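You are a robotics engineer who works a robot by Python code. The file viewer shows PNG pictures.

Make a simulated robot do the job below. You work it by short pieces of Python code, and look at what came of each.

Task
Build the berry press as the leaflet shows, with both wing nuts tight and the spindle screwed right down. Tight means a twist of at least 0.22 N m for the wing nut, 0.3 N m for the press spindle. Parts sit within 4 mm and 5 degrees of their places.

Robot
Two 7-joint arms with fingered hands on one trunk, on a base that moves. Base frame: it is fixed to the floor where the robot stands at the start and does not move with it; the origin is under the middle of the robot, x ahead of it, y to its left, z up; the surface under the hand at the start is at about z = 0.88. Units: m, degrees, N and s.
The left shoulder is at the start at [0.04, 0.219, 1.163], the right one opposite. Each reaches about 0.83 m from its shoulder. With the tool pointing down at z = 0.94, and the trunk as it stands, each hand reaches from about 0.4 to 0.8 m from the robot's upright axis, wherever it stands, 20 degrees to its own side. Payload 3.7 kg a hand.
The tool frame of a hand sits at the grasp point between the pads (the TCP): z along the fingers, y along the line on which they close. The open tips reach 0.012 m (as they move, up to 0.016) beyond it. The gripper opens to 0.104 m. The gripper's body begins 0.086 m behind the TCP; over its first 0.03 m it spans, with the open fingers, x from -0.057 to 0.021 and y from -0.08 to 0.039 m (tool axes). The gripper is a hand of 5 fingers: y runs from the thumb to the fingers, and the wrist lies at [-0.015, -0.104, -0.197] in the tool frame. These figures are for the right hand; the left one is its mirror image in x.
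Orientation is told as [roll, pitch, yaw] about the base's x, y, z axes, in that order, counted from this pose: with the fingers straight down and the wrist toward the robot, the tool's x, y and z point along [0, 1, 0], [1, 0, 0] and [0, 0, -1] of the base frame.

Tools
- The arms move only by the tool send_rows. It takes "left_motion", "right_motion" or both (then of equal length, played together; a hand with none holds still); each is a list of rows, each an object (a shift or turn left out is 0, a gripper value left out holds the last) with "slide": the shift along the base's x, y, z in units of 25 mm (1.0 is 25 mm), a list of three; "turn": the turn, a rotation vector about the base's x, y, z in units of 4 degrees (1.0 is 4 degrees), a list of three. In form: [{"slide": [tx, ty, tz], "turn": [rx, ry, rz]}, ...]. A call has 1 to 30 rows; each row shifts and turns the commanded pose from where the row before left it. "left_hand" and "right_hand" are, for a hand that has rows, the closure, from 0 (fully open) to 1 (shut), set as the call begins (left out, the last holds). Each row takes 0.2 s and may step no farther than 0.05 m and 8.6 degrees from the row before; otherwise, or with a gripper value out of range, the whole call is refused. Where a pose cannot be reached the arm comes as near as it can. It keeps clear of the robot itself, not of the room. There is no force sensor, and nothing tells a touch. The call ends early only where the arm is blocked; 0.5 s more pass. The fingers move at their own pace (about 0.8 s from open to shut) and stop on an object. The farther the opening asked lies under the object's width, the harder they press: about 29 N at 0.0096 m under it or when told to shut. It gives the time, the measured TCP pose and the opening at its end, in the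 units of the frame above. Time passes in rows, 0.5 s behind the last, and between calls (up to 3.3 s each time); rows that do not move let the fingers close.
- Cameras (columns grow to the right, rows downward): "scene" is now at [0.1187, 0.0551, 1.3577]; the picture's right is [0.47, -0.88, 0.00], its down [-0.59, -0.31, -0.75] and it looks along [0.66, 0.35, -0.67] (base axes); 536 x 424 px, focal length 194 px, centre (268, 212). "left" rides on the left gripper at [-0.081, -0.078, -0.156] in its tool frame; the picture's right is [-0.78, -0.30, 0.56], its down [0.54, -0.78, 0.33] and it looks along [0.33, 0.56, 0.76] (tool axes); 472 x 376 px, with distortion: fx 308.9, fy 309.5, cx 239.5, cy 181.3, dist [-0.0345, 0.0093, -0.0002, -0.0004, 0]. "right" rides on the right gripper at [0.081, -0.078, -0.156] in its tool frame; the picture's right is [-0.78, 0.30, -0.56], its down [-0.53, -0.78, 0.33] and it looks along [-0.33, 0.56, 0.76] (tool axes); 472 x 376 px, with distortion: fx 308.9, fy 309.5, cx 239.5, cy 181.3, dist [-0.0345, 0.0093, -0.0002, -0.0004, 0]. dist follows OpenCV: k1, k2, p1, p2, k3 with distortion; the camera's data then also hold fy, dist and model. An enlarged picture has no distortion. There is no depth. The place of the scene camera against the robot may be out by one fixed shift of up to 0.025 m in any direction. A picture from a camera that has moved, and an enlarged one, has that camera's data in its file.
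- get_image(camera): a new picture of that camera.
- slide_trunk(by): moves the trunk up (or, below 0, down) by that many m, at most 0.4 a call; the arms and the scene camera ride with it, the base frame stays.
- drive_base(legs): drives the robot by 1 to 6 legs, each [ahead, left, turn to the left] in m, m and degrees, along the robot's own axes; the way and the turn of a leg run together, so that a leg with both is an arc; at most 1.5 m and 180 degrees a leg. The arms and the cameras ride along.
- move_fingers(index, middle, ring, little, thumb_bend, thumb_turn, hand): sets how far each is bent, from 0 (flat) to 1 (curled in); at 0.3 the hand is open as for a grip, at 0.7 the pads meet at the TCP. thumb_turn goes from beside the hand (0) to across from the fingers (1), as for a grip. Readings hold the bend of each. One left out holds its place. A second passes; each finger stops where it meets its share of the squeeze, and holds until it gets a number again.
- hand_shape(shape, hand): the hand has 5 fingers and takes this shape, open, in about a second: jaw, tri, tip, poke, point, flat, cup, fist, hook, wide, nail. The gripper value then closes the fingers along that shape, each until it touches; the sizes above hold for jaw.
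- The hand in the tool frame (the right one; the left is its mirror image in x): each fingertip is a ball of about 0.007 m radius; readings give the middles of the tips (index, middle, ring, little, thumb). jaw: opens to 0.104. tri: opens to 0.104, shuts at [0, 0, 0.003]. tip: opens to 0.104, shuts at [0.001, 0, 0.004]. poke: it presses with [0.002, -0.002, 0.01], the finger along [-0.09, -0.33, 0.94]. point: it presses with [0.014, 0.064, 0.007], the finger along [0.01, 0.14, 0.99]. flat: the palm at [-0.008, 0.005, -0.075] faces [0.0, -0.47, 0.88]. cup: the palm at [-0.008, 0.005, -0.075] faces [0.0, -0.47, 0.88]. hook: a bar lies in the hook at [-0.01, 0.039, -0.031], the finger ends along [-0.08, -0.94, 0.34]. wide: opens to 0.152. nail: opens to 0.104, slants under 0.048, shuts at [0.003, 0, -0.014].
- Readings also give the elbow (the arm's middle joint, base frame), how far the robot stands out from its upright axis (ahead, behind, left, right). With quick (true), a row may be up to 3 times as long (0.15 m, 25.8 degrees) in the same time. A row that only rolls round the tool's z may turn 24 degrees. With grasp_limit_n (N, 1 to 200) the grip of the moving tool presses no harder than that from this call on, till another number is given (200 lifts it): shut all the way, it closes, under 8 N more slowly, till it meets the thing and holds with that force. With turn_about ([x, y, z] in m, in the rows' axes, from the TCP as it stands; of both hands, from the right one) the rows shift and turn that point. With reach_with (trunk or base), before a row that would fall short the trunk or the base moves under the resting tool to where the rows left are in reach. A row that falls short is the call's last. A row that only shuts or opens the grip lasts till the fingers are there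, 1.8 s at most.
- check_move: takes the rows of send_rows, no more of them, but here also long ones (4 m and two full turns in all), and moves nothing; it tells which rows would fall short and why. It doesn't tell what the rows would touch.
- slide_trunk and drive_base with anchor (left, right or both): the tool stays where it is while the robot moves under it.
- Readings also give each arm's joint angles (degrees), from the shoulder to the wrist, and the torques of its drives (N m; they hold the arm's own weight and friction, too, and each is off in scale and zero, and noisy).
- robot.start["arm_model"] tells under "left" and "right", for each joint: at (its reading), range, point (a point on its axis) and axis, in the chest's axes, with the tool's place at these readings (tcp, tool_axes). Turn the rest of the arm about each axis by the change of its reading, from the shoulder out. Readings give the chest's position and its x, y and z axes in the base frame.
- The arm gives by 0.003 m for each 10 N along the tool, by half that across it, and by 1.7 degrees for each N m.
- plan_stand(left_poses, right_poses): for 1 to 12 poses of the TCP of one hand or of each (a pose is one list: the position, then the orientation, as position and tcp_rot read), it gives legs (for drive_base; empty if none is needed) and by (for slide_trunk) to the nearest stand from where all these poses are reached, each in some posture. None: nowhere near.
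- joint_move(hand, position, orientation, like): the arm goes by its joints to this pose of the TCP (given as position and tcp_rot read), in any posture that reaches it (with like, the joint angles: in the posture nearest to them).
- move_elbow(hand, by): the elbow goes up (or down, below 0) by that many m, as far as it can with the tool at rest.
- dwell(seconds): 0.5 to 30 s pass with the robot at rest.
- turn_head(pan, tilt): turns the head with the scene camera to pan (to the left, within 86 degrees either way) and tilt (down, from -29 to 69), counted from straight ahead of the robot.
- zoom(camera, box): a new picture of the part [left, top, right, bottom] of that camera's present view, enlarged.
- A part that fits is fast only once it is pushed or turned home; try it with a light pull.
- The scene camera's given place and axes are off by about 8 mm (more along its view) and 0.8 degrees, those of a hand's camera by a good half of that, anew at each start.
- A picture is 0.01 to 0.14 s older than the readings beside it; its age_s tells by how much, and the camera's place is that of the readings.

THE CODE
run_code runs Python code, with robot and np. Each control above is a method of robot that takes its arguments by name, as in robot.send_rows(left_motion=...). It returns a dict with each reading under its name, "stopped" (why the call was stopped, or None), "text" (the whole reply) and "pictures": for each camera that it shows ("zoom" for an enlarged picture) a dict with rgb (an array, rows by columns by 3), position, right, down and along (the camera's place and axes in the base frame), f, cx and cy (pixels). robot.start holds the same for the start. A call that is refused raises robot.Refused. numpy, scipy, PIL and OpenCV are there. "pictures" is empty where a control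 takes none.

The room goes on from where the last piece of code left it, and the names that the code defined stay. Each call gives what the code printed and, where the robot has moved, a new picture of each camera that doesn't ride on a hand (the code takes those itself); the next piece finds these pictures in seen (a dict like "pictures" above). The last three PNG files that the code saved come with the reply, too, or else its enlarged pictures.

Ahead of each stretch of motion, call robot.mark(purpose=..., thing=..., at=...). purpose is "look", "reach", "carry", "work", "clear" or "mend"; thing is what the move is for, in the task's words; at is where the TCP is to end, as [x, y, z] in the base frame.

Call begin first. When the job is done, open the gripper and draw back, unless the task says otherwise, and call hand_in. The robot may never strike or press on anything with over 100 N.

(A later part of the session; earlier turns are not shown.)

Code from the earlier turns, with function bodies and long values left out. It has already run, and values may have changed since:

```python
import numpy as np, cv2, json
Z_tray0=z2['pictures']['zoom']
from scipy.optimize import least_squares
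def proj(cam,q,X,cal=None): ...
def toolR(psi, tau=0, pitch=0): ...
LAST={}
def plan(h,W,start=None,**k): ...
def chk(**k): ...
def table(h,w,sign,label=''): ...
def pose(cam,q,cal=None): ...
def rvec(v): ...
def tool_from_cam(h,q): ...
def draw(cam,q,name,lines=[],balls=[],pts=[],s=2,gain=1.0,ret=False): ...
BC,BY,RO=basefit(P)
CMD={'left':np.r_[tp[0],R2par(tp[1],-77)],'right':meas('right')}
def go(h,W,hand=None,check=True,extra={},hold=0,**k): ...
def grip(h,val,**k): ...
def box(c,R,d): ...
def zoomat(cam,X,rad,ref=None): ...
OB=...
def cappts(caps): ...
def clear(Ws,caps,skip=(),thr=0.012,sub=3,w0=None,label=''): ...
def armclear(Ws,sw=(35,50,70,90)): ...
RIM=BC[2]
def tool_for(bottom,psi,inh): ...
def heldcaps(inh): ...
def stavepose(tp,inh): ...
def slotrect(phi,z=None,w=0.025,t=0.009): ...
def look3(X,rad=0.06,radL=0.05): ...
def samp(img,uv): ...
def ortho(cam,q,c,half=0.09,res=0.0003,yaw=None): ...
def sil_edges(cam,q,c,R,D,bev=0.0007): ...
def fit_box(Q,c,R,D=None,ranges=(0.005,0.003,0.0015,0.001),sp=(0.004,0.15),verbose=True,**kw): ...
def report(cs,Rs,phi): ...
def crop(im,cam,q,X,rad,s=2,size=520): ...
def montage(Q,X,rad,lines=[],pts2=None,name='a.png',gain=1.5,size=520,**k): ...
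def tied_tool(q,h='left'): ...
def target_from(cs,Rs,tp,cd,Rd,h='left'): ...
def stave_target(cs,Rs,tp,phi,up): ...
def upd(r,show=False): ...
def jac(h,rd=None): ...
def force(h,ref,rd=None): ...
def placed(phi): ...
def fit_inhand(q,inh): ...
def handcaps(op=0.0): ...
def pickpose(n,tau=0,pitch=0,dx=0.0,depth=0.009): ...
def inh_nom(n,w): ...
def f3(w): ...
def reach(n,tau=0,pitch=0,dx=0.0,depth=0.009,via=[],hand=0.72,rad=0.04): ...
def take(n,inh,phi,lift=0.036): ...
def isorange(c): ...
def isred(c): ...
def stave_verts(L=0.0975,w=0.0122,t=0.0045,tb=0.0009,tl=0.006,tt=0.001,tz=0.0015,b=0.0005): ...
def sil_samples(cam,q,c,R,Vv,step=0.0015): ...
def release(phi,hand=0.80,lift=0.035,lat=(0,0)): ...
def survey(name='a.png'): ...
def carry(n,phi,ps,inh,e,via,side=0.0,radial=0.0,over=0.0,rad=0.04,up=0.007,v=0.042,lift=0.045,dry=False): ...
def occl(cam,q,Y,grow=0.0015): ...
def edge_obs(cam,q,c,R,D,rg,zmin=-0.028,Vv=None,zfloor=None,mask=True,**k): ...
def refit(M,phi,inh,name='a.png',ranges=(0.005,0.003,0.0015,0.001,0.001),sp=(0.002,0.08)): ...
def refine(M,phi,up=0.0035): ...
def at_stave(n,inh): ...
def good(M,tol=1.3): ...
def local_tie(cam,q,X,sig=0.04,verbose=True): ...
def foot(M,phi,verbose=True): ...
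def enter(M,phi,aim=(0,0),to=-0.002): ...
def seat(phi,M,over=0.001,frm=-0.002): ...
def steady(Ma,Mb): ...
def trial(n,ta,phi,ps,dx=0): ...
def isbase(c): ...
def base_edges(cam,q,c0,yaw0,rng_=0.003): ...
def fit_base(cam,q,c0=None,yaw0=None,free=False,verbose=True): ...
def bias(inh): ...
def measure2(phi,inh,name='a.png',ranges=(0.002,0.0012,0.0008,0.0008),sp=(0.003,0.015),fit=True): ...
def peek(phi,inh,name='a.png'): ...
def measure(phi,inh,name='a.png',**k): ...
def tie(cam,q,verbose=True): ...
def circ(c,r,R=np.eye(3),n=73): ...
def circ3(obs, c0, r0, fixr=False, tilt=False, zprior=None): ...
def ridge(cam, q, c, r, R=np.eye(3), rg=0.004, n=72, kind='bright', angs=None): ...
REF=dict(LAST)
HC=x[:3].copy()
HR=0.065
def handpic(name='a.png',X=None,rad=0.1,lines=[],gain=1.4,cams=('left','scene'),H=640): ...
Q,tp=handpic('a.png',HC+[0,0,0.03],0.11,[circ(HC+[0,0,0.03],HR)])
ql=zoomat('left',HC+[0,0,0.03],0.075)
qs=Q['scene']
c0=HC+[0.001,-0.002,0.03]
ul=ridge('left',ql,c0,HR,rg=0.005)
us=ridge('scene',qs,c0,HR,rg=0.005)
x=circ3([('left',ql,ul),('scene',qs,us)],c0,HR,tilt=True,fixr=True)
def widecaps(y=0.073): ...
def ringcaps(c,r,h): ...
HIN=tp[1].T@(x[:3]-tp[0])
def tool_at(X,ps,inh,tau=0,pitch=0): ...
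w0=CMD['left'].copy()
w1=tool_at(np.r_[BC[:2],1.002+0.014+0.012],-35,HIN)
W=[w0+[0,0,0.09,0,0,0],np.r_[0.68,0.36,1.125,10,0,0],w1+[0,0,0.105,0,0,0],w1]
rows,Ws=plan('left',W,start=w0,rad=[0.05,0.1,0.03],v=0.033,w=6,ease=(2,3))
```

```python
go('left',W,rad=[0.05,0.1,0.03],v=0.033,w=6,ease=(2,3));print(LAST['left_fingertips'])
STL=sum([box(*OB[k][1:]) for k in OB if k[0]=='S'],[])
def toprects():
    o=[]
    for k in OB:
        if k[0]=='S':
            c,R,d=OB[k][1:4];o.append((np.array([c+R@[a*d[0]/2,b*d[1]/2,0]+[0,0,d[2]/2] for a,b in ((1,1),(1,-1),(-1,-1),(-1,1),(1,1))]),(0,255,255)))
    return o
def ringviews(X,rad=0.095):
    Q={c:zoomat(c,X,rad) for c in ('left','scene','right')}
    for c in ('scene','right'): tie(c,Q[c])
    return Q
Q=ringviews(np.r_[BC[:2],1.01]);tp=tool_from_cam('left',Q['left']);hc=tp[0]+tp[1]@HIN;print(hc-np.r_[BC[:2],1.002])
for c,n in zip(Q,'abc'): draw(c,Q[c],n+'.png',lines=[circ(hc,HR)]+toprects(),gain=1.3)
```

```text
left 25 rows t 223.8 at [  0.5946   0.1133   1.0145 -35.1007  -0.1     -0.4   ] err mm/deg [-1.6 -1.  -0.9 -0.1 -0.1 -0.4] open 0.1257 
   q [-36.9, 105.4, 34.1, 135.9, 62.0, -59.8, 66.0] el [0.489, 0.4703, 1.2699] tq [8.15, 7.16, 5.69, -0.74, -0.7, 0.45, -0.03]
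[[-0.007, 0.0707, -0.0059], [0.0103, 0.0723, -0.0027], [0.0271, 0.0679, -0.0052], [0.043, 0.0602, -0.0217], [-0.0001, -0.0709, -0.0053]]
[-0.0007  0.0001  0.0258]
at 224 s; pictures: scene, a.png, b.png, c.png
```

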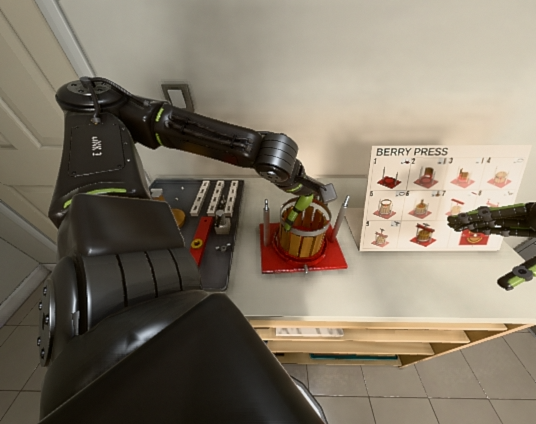

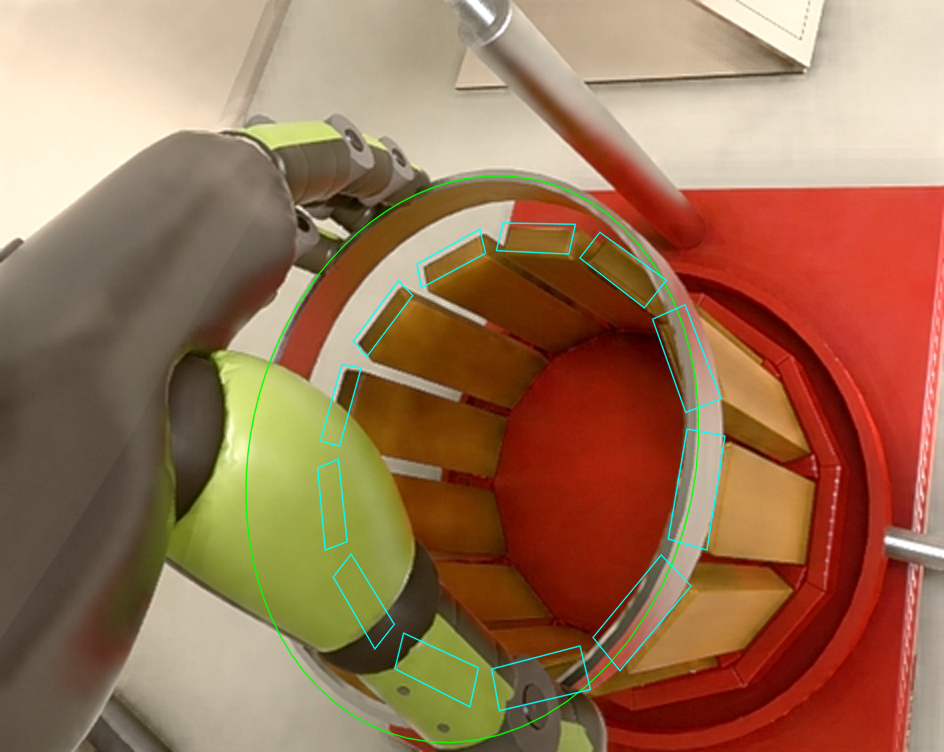

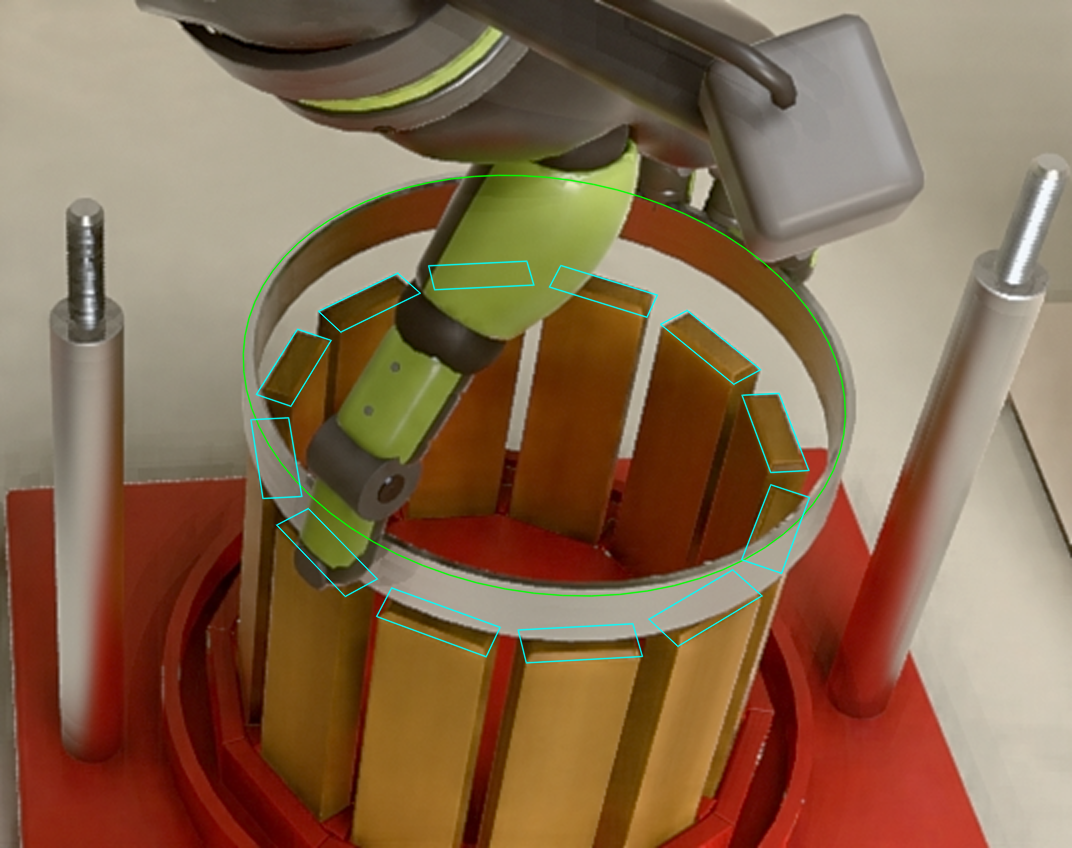

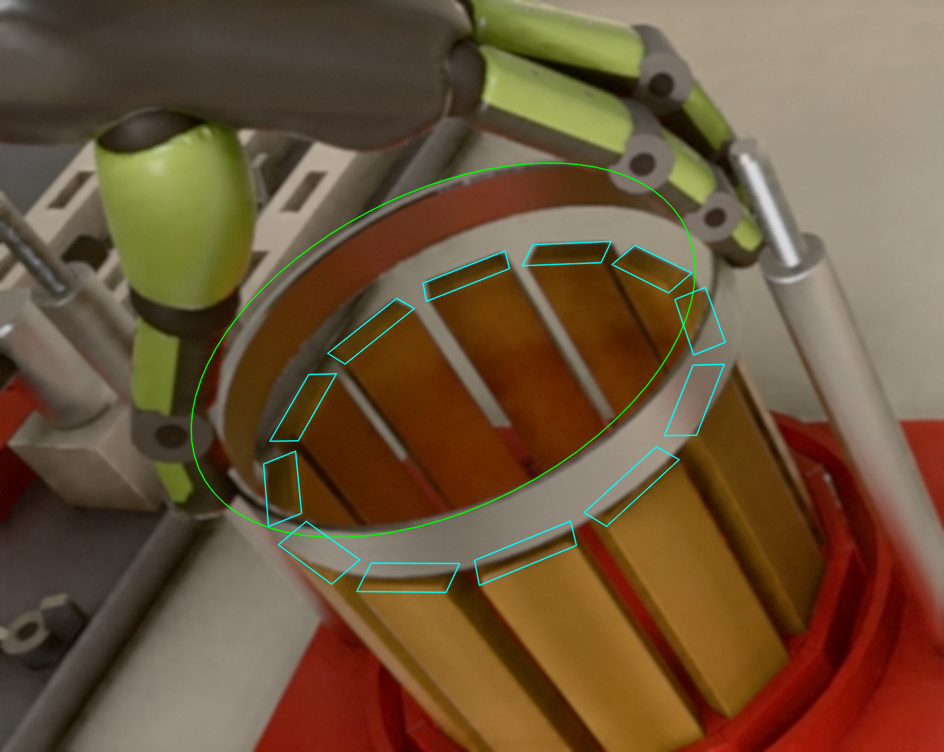

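```python
from scipy.ndimage import gaussian_filter1d
def edge_search(cam,q,X,T,rg,minmag=10):
    # X points, T tangents -> image point of strongest edge across
    img=q['rgb'].astype(float)**0.7*5.27;uv=proj(cam,q,X);t=proj(cam,q,X+T*1e-4)-uv;t/=np.linalg.norm(t,axis=1)[:,None];n=np.c_[t[:,1],-t[:,0]]
    pc=pose(cam,q)[0];sc=q['f']/np.linalg.norm(X-pc,axis=1);out=[]
    for i in range(len(X)):
        m=max(2.5,rg*sc[i]);s=np.arange(-m-2,m+2.01,0.25)
        v=np.mean([samp(img,uv[i]+np.outer(s,n[i])+k*t[i]) for k in (-1.5,0,1.5)],0)
        if np.isnan(v).any(): continue
        g=np.linalg.norm(gaussian_filter1d(v,2.5,axis=0,order=1),axis=1)*4;g[:8]=0;g[-8:]=0
        g2=g*np.exp(-0.5*(s/(m*1.2))**2);j=np.argmax(g2)
        if 8<j<len(s)-9 and g[j]>minmag*0.5:
            d=(g[j-1]-g[j+1])/(2*(g[j-1]-2*g[j]+g[j+1])-1e-9);out.append((i,uv[i]+n[i]*(s[j]+np.clip(d,-1,1)*0.25),n[i]))
    return out
def fit_ring(Q,c,tilt,dims,ranges=(0.004,0.002,0.0012,0.0008),free=False,n=90,verbose=True,skip=None,sp=(0.01,0.1)):
    # c: centre of top face; dims=(ri,ro,h[,ri_top])
    x=np.r_[c,tilt,dims[:3]];x0=x.copy();a=np.linspace(0,2*np.pi,n,endpoint=False);D=np.c_[np.cos(a),np.sin(a),0*a];lip=dims[0]-dims[3] if len(dims)>3 else 0
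    def pts(x,kind,idx):
        R=rvec([x[3],x[4],0]);r={'ob':x[6],'ot':x[6],'it':x[5]-lip,'ib':x[5]}[kind];return x[:3]+(D[idx]*r-[0,0,x[7] if kind[1]=='b' else 0])@R.T
    for rg in ranges:
        O=[]
        for cam,q in Q.items():
            cam=cam.rstrip('0123456789');pc=pose(cam,q)[0];v=pc-(x[:3]+D*x[6]);v[:,2]=0;f=(v*D).sum(1)/np.linalg.norm(pc-x[:3])
            for kind,idx in (('ob',np.where(f>0.12)[0]),('it',np.where(f>0.12)[0]),('ib',np.where(f<-0.12)[0]),('ot',np.where(f<-0.12)[0])):
                if skip: idx=np.array([i for i in idx if not skip(cam,kind,np.degrees(a[i]))],int)
                if len(idx)==0: continue
                E=edge_search(cam,q,pts(x,kind,idx),np.cross([0,0,1],D[idx]),rg)
                if E: O.append((cam,q,kind,idx[[e[0] for e in E]],np.array([e[1] for e in E]),np.array([e[2] for e in E]),np.linalg.norm(pc-x[:3])/q['f']))
        rr=lambda x:[((proj(cam,q,pts(x,kind,idx))-uv)*nn).sum(1)*s for cam,q,kind,idx,uv,nn,s in O]
        pr=np.r_[[sp[0]]*3,[sp[1]]*2,[0.002 if free else 1e-5]*3]
        s=least_squares(lambda x:np.r_[np.concatenate(rr(x))/max(0.00015,rg/8),(x-x0)/pr],x,loss='cauchy',x_scale=[1e-3]*3+[1e-2]*2+[1e-3]*3);x=s.x
    r=rr(x);P2={}
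    for o,ri in zip(O,r): P2.setdefault(o[0],[]);P2[o[0]]+=list(o[4][np.abs(ri)<0.0005])
    if verbose: print(' ring',np.round(x[:3],4),'tilt',np.round(np.degrees(x[3:5]),2),'dims',np.round(x[5:]*1e3,2),{o[0][0]+o[2]:(int((np.abs(ri)<0.0005).sum()),len(ri),round(float(np.median(ri))*1e3,2)) for o,ri in zip(O,r)})
    return x,P2
def ringlines(x,lip=0):
    R=rvec([x[3],x[4],0]);return [circ(x[:3],x[6],R),circ(x[:3],x[5]-lip,R),(circ(x[:3]-R[:,2]*x[7],x[6],R),(255,255,0))]
rt=np.array([(218,420),(232,360),(275,298),(350,235),(450,188),(540,167),(600,467),(520,503),(420,527),(330,528),(660,418),(695,360)])/2
sc=np.array([(255,335),(290,255),(360,205),(440,180),(830,330),(848,400),(830,475),(770,540),(680,575),(580,583),(480,570),(400,542)])/2
x=circ3([('scene',Q['scene'],sc),('right',Q['right'],rt)],hc,0.065,tilt=True,fixr=True)
Q2={k:Q[k] for k in ('scene','right')}
xr,P2=fit_ring(Q2,x[:3],x[4:6],(0.0638,0.0663,0.014),ranges=(0.002,0.0012,0.001,0.0008),free=True)
print('off',np.round((xr[:3]-np.r_[BC[:2],1.002])*1e3,1))
montage(Q,np.r_[BC[:2],1.015],0.08,lines=ringlines(xr),pts2=P2,size=640,gain=1.2)
```

```text
circle [0.6023 0.1183 1.0229 0.065 ] tilt [1.47 0.92] rms px 1.55
 ring [0.6009 0.1184 1.023 ] tilt [-0.12  0.02] dims [64.08 67.   13.22] {'sob': (26, 33, -0.11), 'sit': (22, 26, -0.01), 'sib': (36, 37, 0.01), 'sot': (14, 32, -0.32), 'rob': (30, 30, 0.04), 'rit': (15, 31, -0.14), 'rib': (42, 44, -0.0), 'rot': (24, 35, 0.01)}
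off [ 4.3 -1.3 21. ]
at 224 s; pictures: a.png
```

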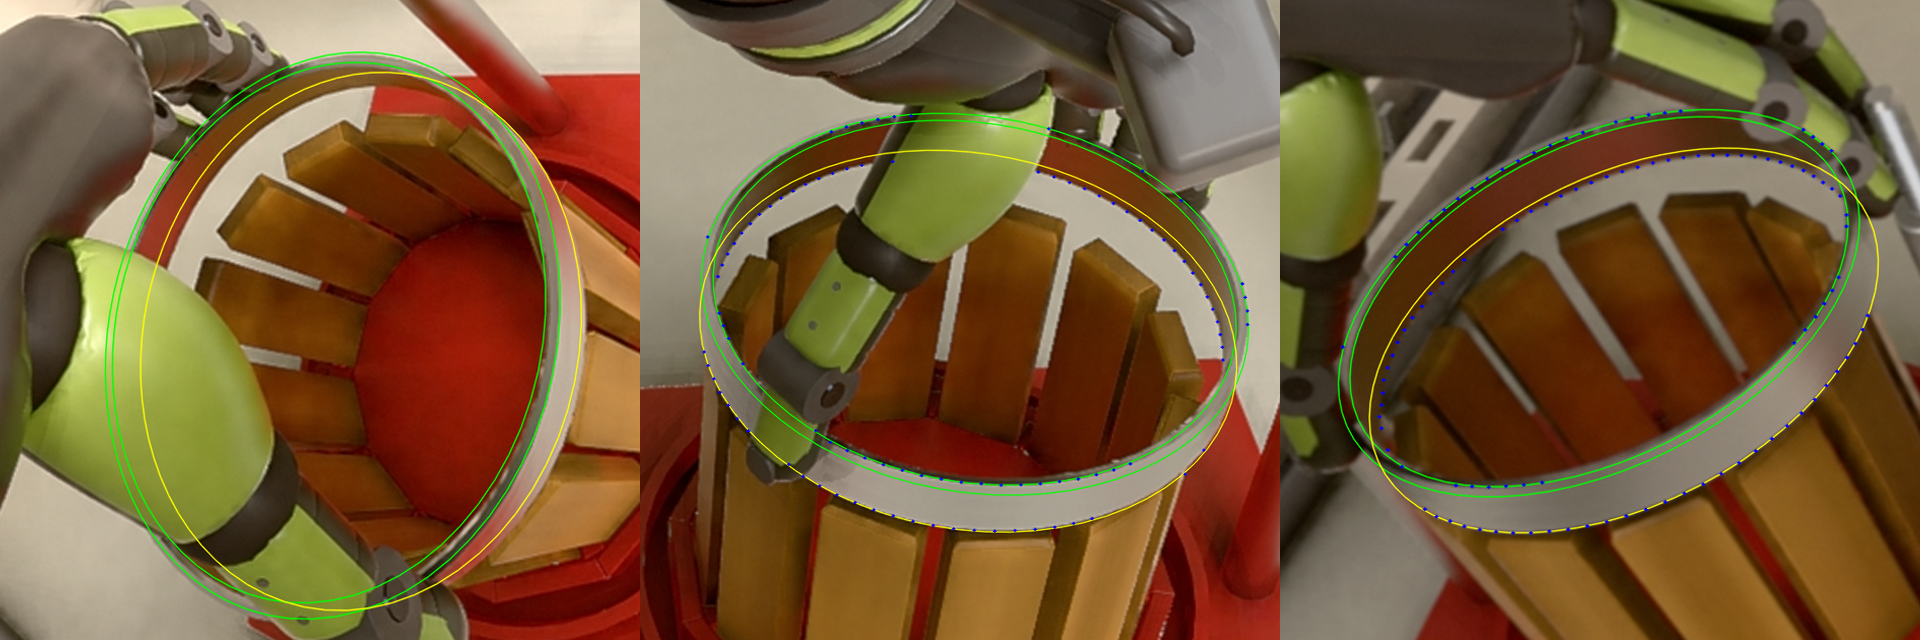

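```python
HD3=tuple(xr[5:8]);SC=np.r_[BC[:2],1.002]
d=SC+[0,0,HD3[2]+0.0035]-xr[:3];print(d)
go('left',[CMD['left']+np.r_[d,0,0,0]],v=0.005,ease=(0,1),check=False)
def ringmeas(x,dims,name='a.png',ranges=(0.002,0.0012,0.0008),zc=1.01,**k):
    Q=ringviews(np.r_[BC[:2],zc]);xr,P2=fit_ring({k_:Q[k_] for k_ in ('scene','right')},x[:3],x[3:5],dims,ranges=ranges,**k)
    print('off',np.round((xr[:3]-SC)*1e3,1),'bottom gap',round((xr[2]-dims[2]-SC[2])*1e3,1))
    montage({k_:Q[k_] for k_ in ('scene','right')},np.r_[BC[:2],zc],0.078,lines=ringlines(xr,dims[0]-dims[3] if len(dims)>3 else 0)+toprects(),pts2=P2,size=850,gain=1.3,name=name);return xr,Q
xr,Q=ringmeas(xr+np.r_[d,0,0,0,0,0],HD3)
```

```text
[-0.0043  0.0013 -0.0043]
left 2 rows t 224.4 at [  0.5909   0.1154   1.0109 -35.1007  -0.1     -0.4   ] err mm/deg [-1.  -0.2 -0.2 -0.1 -0.1 -0.4] open 0.1257 
   q [-37.0, 104.9, 33.7, 136.8, 60.9, -60.1, 66.8] el [0.4905, 0.4719, 1.2644] tq [7.35, 7.19, 5.83, -0.18, -0.85, 0.34, 0.11]
 ring [0.5968 0.1196 1.0199] tilt [-0.22  0.04] dims [64.08 67.   13.22] {'sob': (27, 33, -0.14), 'sit': (19, 28, 0.01), 'sib': (35, 39, 0.04), 'sot': (17, 39, -0.24), 'rob': (32, 32, 0.03), 'rit': (14, 32, -0.03), 'rib': (45, 46, -0.01), 'rot': (25, 36, -0.01)}
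off [ 0.2 -0.  17.9] bottom gap 4.7
at 224 s; pictures: scene, a.png
```

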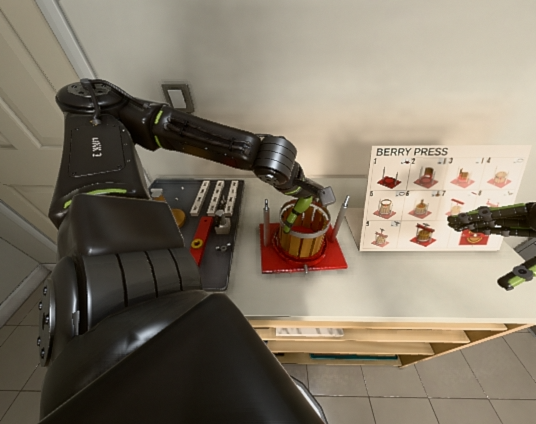

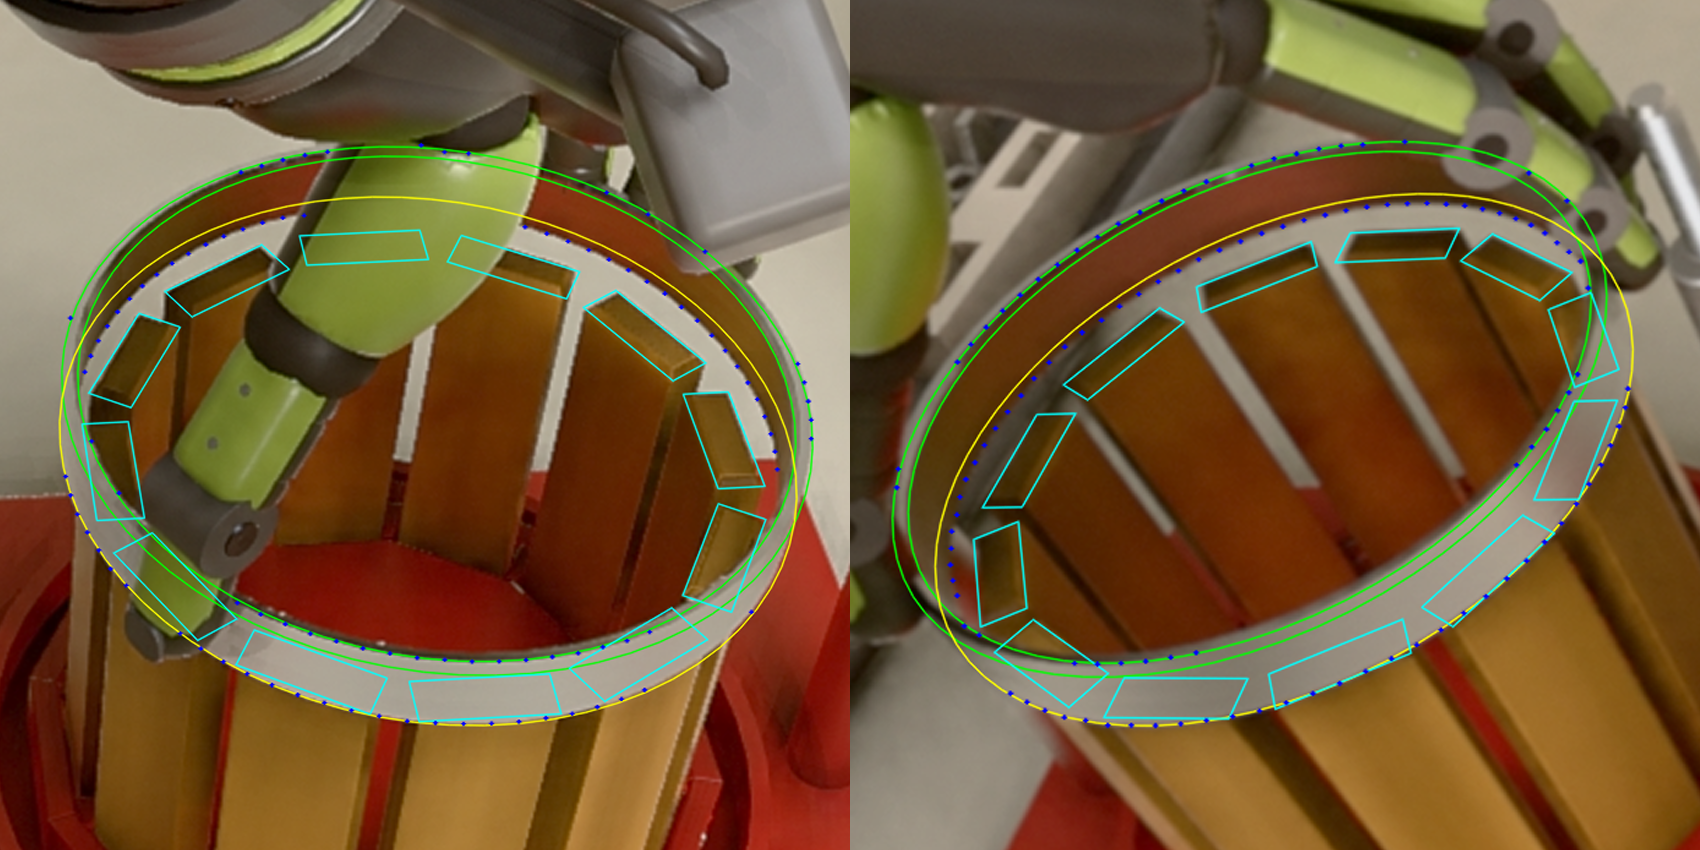

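```python
ref=dict(LAST);go('left',[CMD['left']+[0.0003,0,-0.0095,0,0,0]],v=0.003,ease=(0,0),check=False);print(force('left',ref),LAST['left_fingertips'])
xr,Q=ringmeas(xr-np.r_[0,0,0.009,0,0,0,0,0],HD3,zc=1.0,ranges=(0.003,0.0015,0.0008))
```

```text
left 4 rows t 225.4 at [  0.5913   0.115    1.0024 -35.1007  -0.1     -0.4   ] err mm/deg [-0.9 -0.6  0.8 -0.1 -0.1 -0.4] open 0.1257 
   q [-38.6, 105.2, 33.0, 136.6, 58.7, -58.9, 68.1] el [0.4903, 0.4679, 1.2673] tq [7.39, 7.98, 5.83, 0.07, -0.82, 0.44, 0.1]
[-0.3625 -0.3244  0.16  ] [[-0.007, 0.0707, -0.0059], [0.0103, 0.0723, -0.0027], [0.0271, 0.0679, -0.0052], [0.043, 0.0602, -0.0217], [-0.001, -0.0709, -0.0044]]
 ring [0.5973 0.1191 1.0107] tilt [-0.26  0.13] dims [64.08 67.   13.22] {'sob': (25, 32, -0.15), 'sit': (21, 32, -0.05), 'sib': (21, 37, 0.1), 'sot': (17, 34, -0.41), 'rob': (33, 33, 0.03), 'rit': (12, 31, -0.04), 'rib': (24, 32, 0.04), 'rot': (25, 34, -0.01)}
off [ 0.7 -0.6  8.7] bottom gap -4.5
at 225 s; pictures: scene, a.png
```

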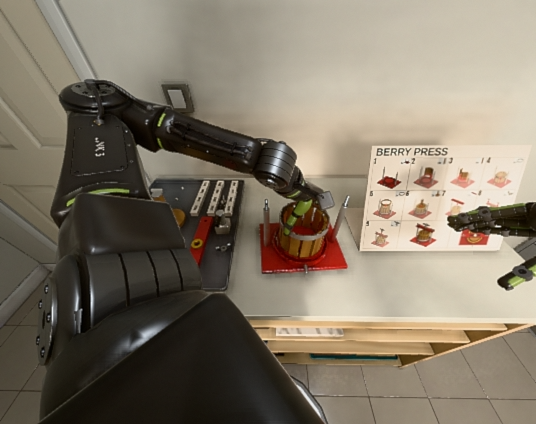

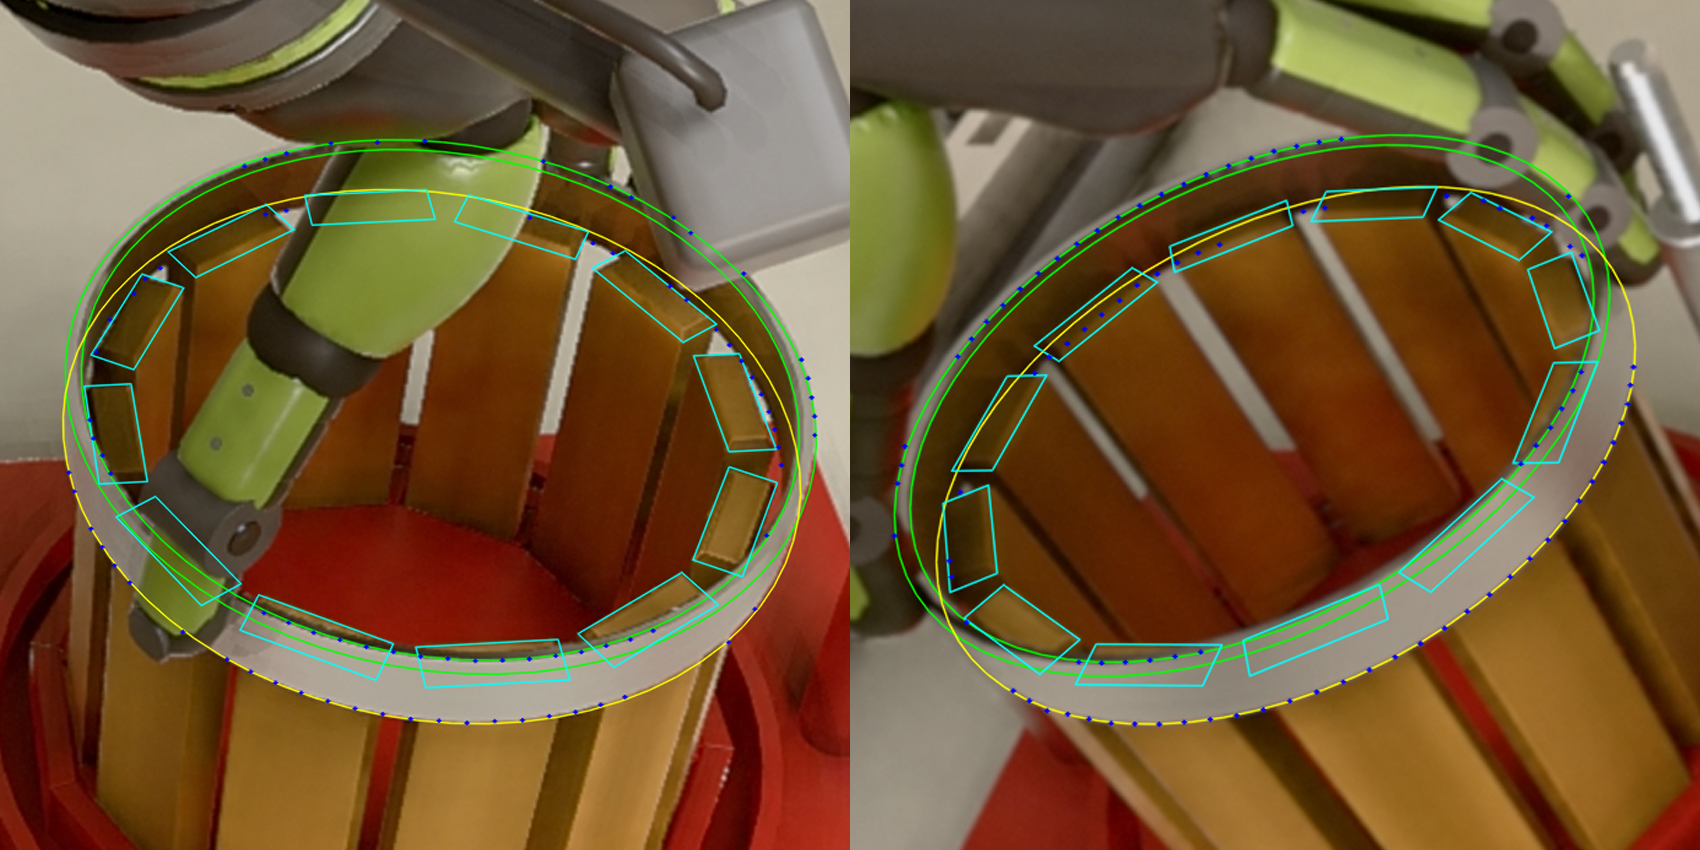

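```python
robot.mark(purpose='work',thing='steel hoop',at=f3(CMD['left']-[0,0,0.014,0,0,0]))
ref=dict(LAST);go('left',[CMD['left']+[-0.0003,0.0003,-0.014,0,0,0]],v=0.005,ease=(0,1),check=False);print(force('left',ref),LAST['left_fingertips'])
Q=ringviews(np.r_[BC[:2],1.01],0.11)
montage({k:Q[k] for k in ('scene','right')},np.r_[BC[:2],1.01],0.1,size=850,gain=1.4)
```

```text
left 4 rows t 226.6 at [  0.5906   0.1159   0.9865 -35.1007  -0.1     -0.4   ] err mm/deg [-1.3 -0.  -1.1 -0.1 -0.1 -0.4] open 0.1254 
   q [-41.0, 105.5, 32.0, 136.6, 55.1, -57.4, 70.1] el [0.4952, 0.4684, 1.2643] tq [7.18, 7.4, 5.56, -0.47, -0.86, 0.42, 0.1]
[ 1.1392 -0.6576 -1.7726] [[-0.0059, 0.0712, -0.0046], [0.0103, 0.0723, -0.0027], [0.0274, 0.0677, -0.0042], [0.043, 0.0602, -0.0217], [-0.001, -0.0709, -0.0044]]
at 227 s; pictures: scene, a.png
```

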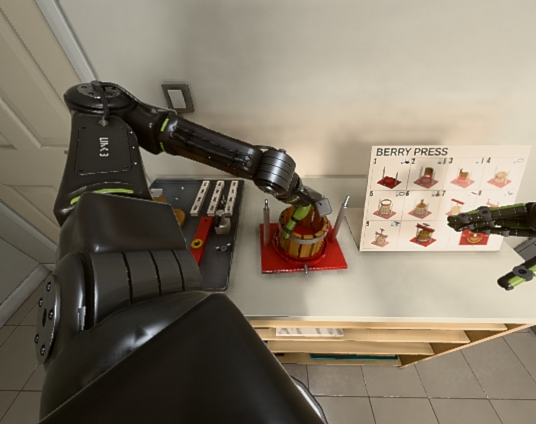

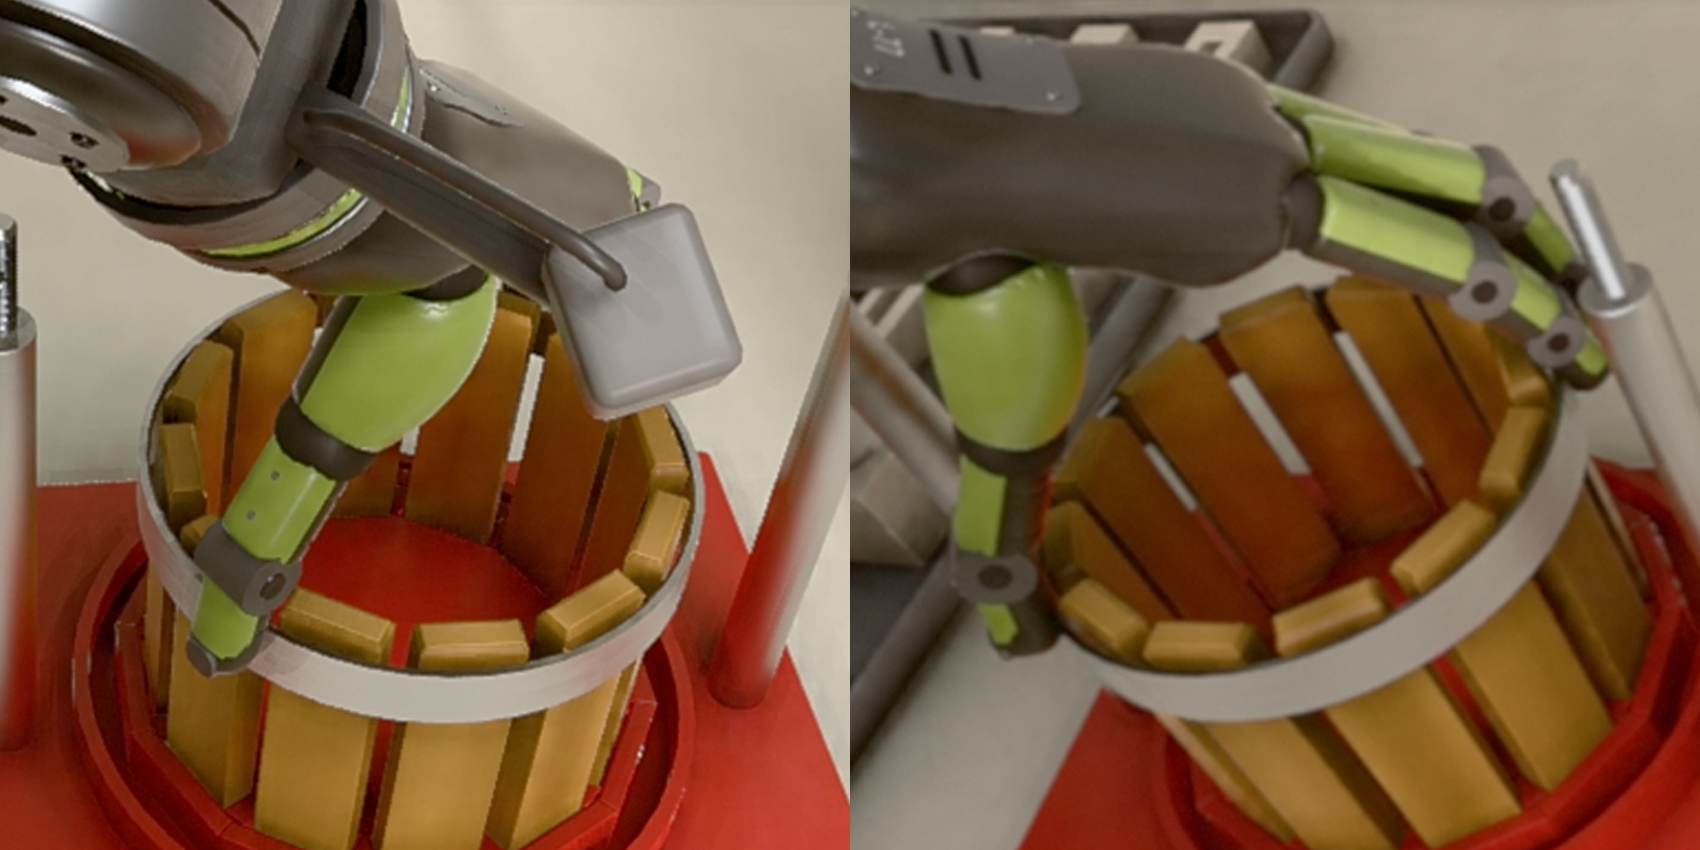

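```python
robot.mark(purpose='clear',thing='steel hoop',at=f3(CMD['left']+[0,0,0.03,0,0,0]))
grip('left',0.0)
Q=ringviews(np.r_[BC[:2],0.96],0.11)
montage({k:Q[k] for k in ('scene','right')},np.r_[BC[:2],0.96],0.1,size=850,gain=1.4)
```

```text
t 227.7 open 0.1521 tips [[-0.007, 0.0822, -0.0152], [0.0106, 0.0828, -0.0139], [0.0271, 0.083, -0.016], [0.0461, 0.0781, -0.0375], [-0.0013, -0.084, -0.0154]] err [-1.7  0.3 -1.6 -0.1 -0.1 -0.4]
at 228 s; pictures: scene, a.png
```

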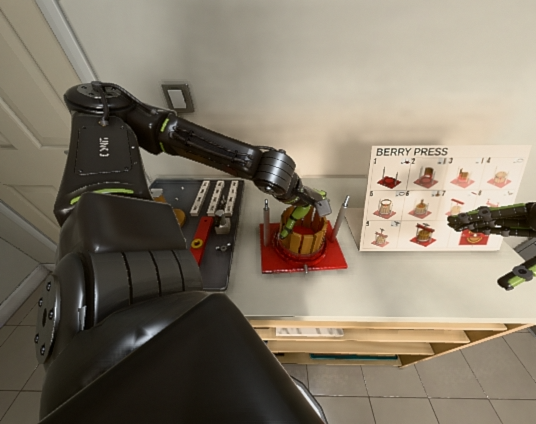

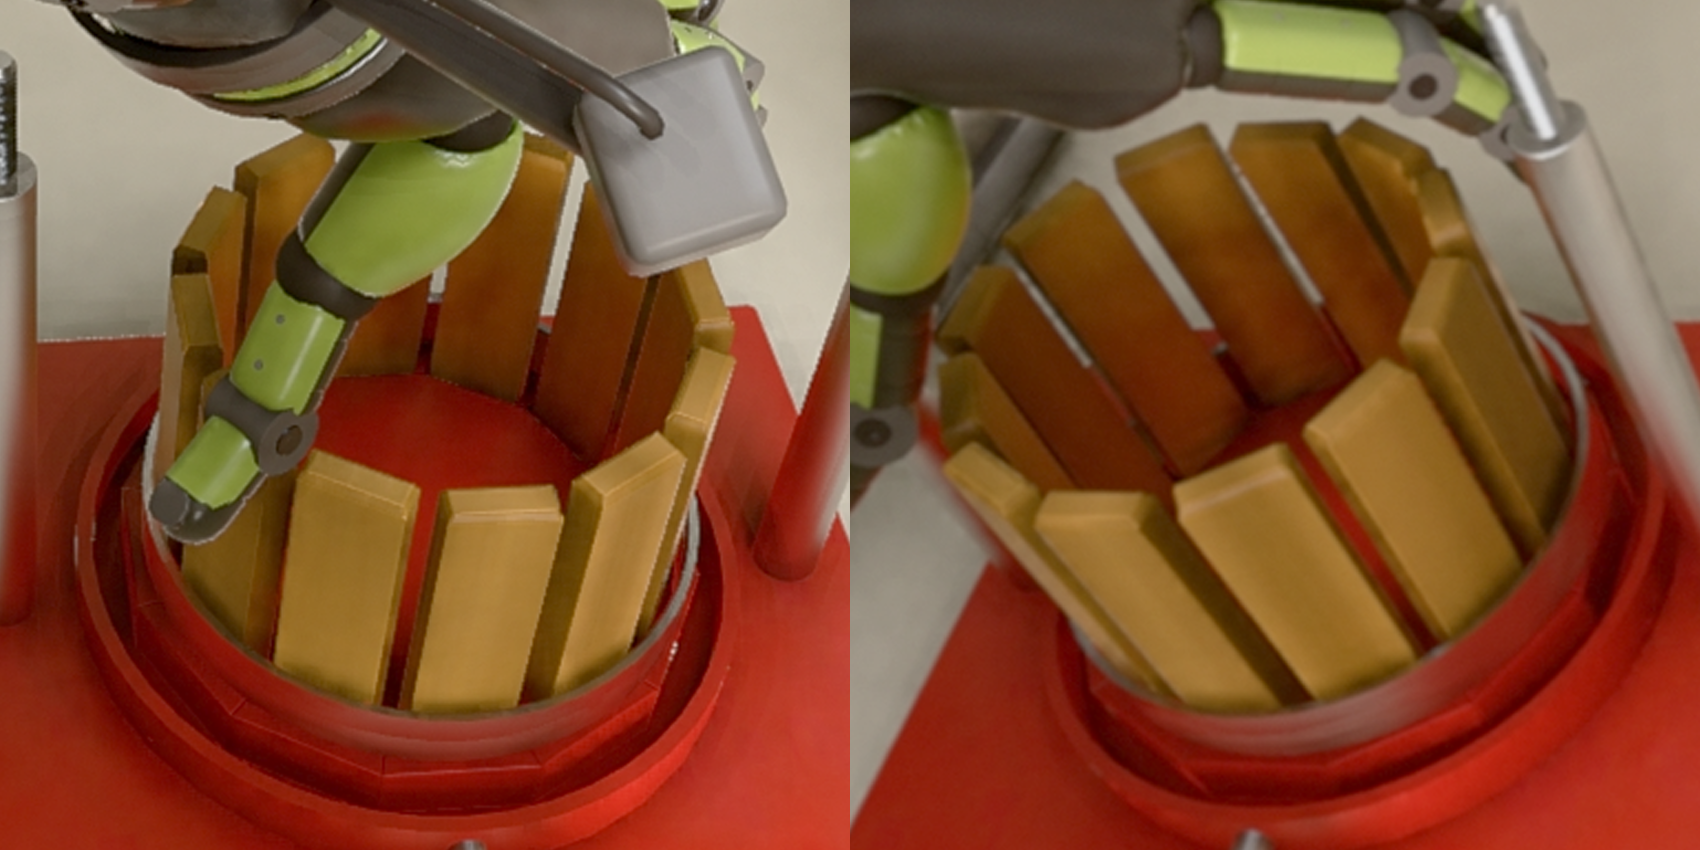

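```python
xh,P2=fit_ring({k:Q[k] for k in ('scene','right')},np.r_[BC[:2],RIM+0.0135],[0,0],HD3,ranges=(0.002,0.001),skip=lambda cam,kind,a:kind in('ib','ot'))
RC=np.array([0.44,0.543,0.902]);w0=CMD['left'].copy();wh=np.r_[RC[:2],0.965,-20,0,0]
W=[w0+[0,0,0.115,0,0,0],np.r_[0.52,0.33,1.11,-28,0,0],wh+[0,0,0.08,0,0,0],wh]
rows,Ws=plan('left',W,start=w0,rad=[0.03,0.1,0.04],v=0.045,ease=(2,3));print(len(rows))
clear(Ws,widecaps(0.083),w0=w0,thr=0.02);print(chk(left_motion=rows[:30]))
for w in list(Ws[::3])+[wh-[0,0,0.075,0,0,0]]: table('left',w,-1,'%.0f'%w[3])
q0=robot.start['pictures']['scene'];q0=dict(q0);q0['hd']=0.0
montage({k:Q[k] for k in ('scene','right')},np.r_[BC[:2],0.93],0.085,size=700,gain=1.4,lines=ringlines(xh))
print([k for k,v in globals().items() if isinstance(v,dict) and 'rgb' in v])
```

```text
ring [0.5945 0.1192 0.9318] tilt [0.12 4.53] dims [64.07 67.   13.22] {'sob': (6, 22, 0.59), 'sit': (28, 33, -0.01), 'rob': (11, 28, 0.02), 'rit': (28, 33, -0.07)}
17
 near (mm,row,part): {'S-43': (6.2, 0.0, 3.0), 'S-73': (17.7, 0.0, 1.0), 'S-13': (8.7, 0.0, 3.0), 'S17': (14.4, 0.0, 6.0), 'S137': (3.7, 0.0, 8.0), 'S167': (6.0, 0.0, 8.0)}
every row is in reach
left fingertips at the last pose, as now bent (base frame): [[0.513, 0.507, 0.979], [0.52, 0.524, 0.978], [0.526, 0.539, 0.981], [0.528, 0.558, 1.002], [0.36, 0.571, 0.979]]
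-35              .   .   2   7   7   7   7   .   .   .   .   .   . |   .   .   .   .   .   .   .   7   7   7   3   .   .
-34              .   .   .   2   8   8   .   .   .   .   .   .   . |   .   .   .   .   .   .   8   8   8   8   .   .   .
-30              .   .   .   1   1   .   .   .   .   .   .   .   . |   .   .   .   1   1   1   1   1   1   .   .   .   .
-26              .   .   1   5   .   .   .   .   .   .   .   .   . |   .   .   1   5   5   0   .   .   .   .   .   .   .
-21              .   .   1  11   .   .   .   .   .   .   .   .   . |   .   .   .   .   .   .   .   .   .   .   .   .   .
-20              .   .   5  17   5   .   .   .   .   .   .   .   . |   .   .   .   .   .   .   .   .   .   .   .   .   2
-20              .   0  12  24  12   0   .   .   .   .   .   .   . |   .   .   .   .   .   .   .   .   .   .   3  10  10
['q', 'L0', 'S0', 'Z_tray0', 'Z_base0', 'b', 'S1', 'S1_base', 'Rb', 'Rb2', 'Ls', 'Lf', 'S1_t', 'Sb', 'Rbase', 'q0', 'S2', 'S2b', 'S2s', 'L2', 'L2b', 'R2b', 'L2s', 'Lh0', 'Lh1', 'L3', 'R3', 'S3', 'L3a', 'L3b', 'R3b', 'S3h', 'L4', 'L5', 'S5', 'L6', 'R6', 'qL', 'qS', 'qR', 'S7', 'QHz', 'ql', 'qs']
at 228 s; pictures: scene, a.png
```

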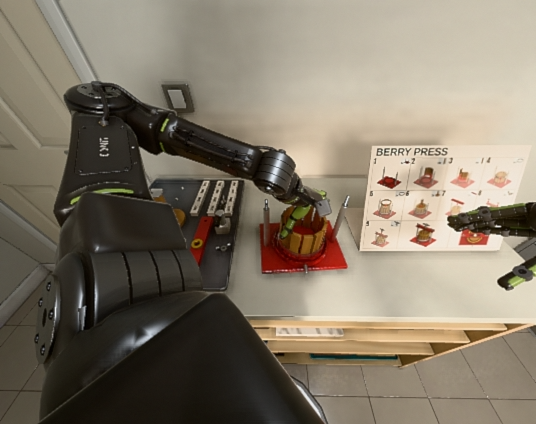

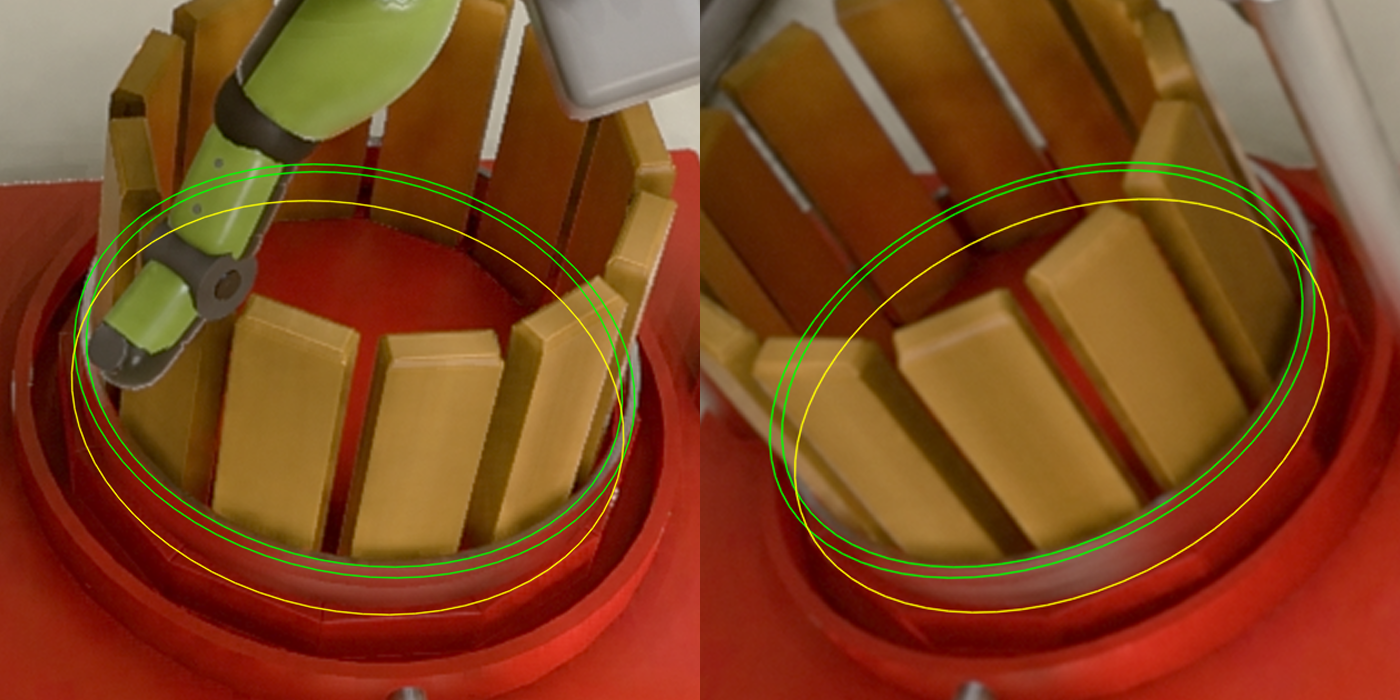

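```python
xh=np.r_[BC[:2],0.935,0,0,HD3]
Ql=zoomat('left',np.r_[BC[:2],0.94],0.085)
montage({'left':Ql,**{k:Q[k] for k in ('scene','right')}},np.r_[BC[:2],0.93],0.08,size=640,gain=1.5,lines=[circ(xh[:3],xh[5])])
q=Z_tray0;print({k:v for k,v in q.items() if k!='rgb'});draw('scene',q,'b.png',lines=[circ(RC,0.068)],gain=1.3)
```

```text
{'position': array([0.1187, 0.0551, 1.3577]), 'right': array([ 0.4713, -0.882 ,  0.0016]), 'down': array([-0.5865, -0.3147, -0.7463]), 'along': array([ 0.6588,  0.3508, -0.6656]), 'f': 649.6, 'cx': 445.6, 'cy': 268.9, 'age_s': 0.026, 'hd': 0.0}
at 228 s; pictures: a.png, b.png
```

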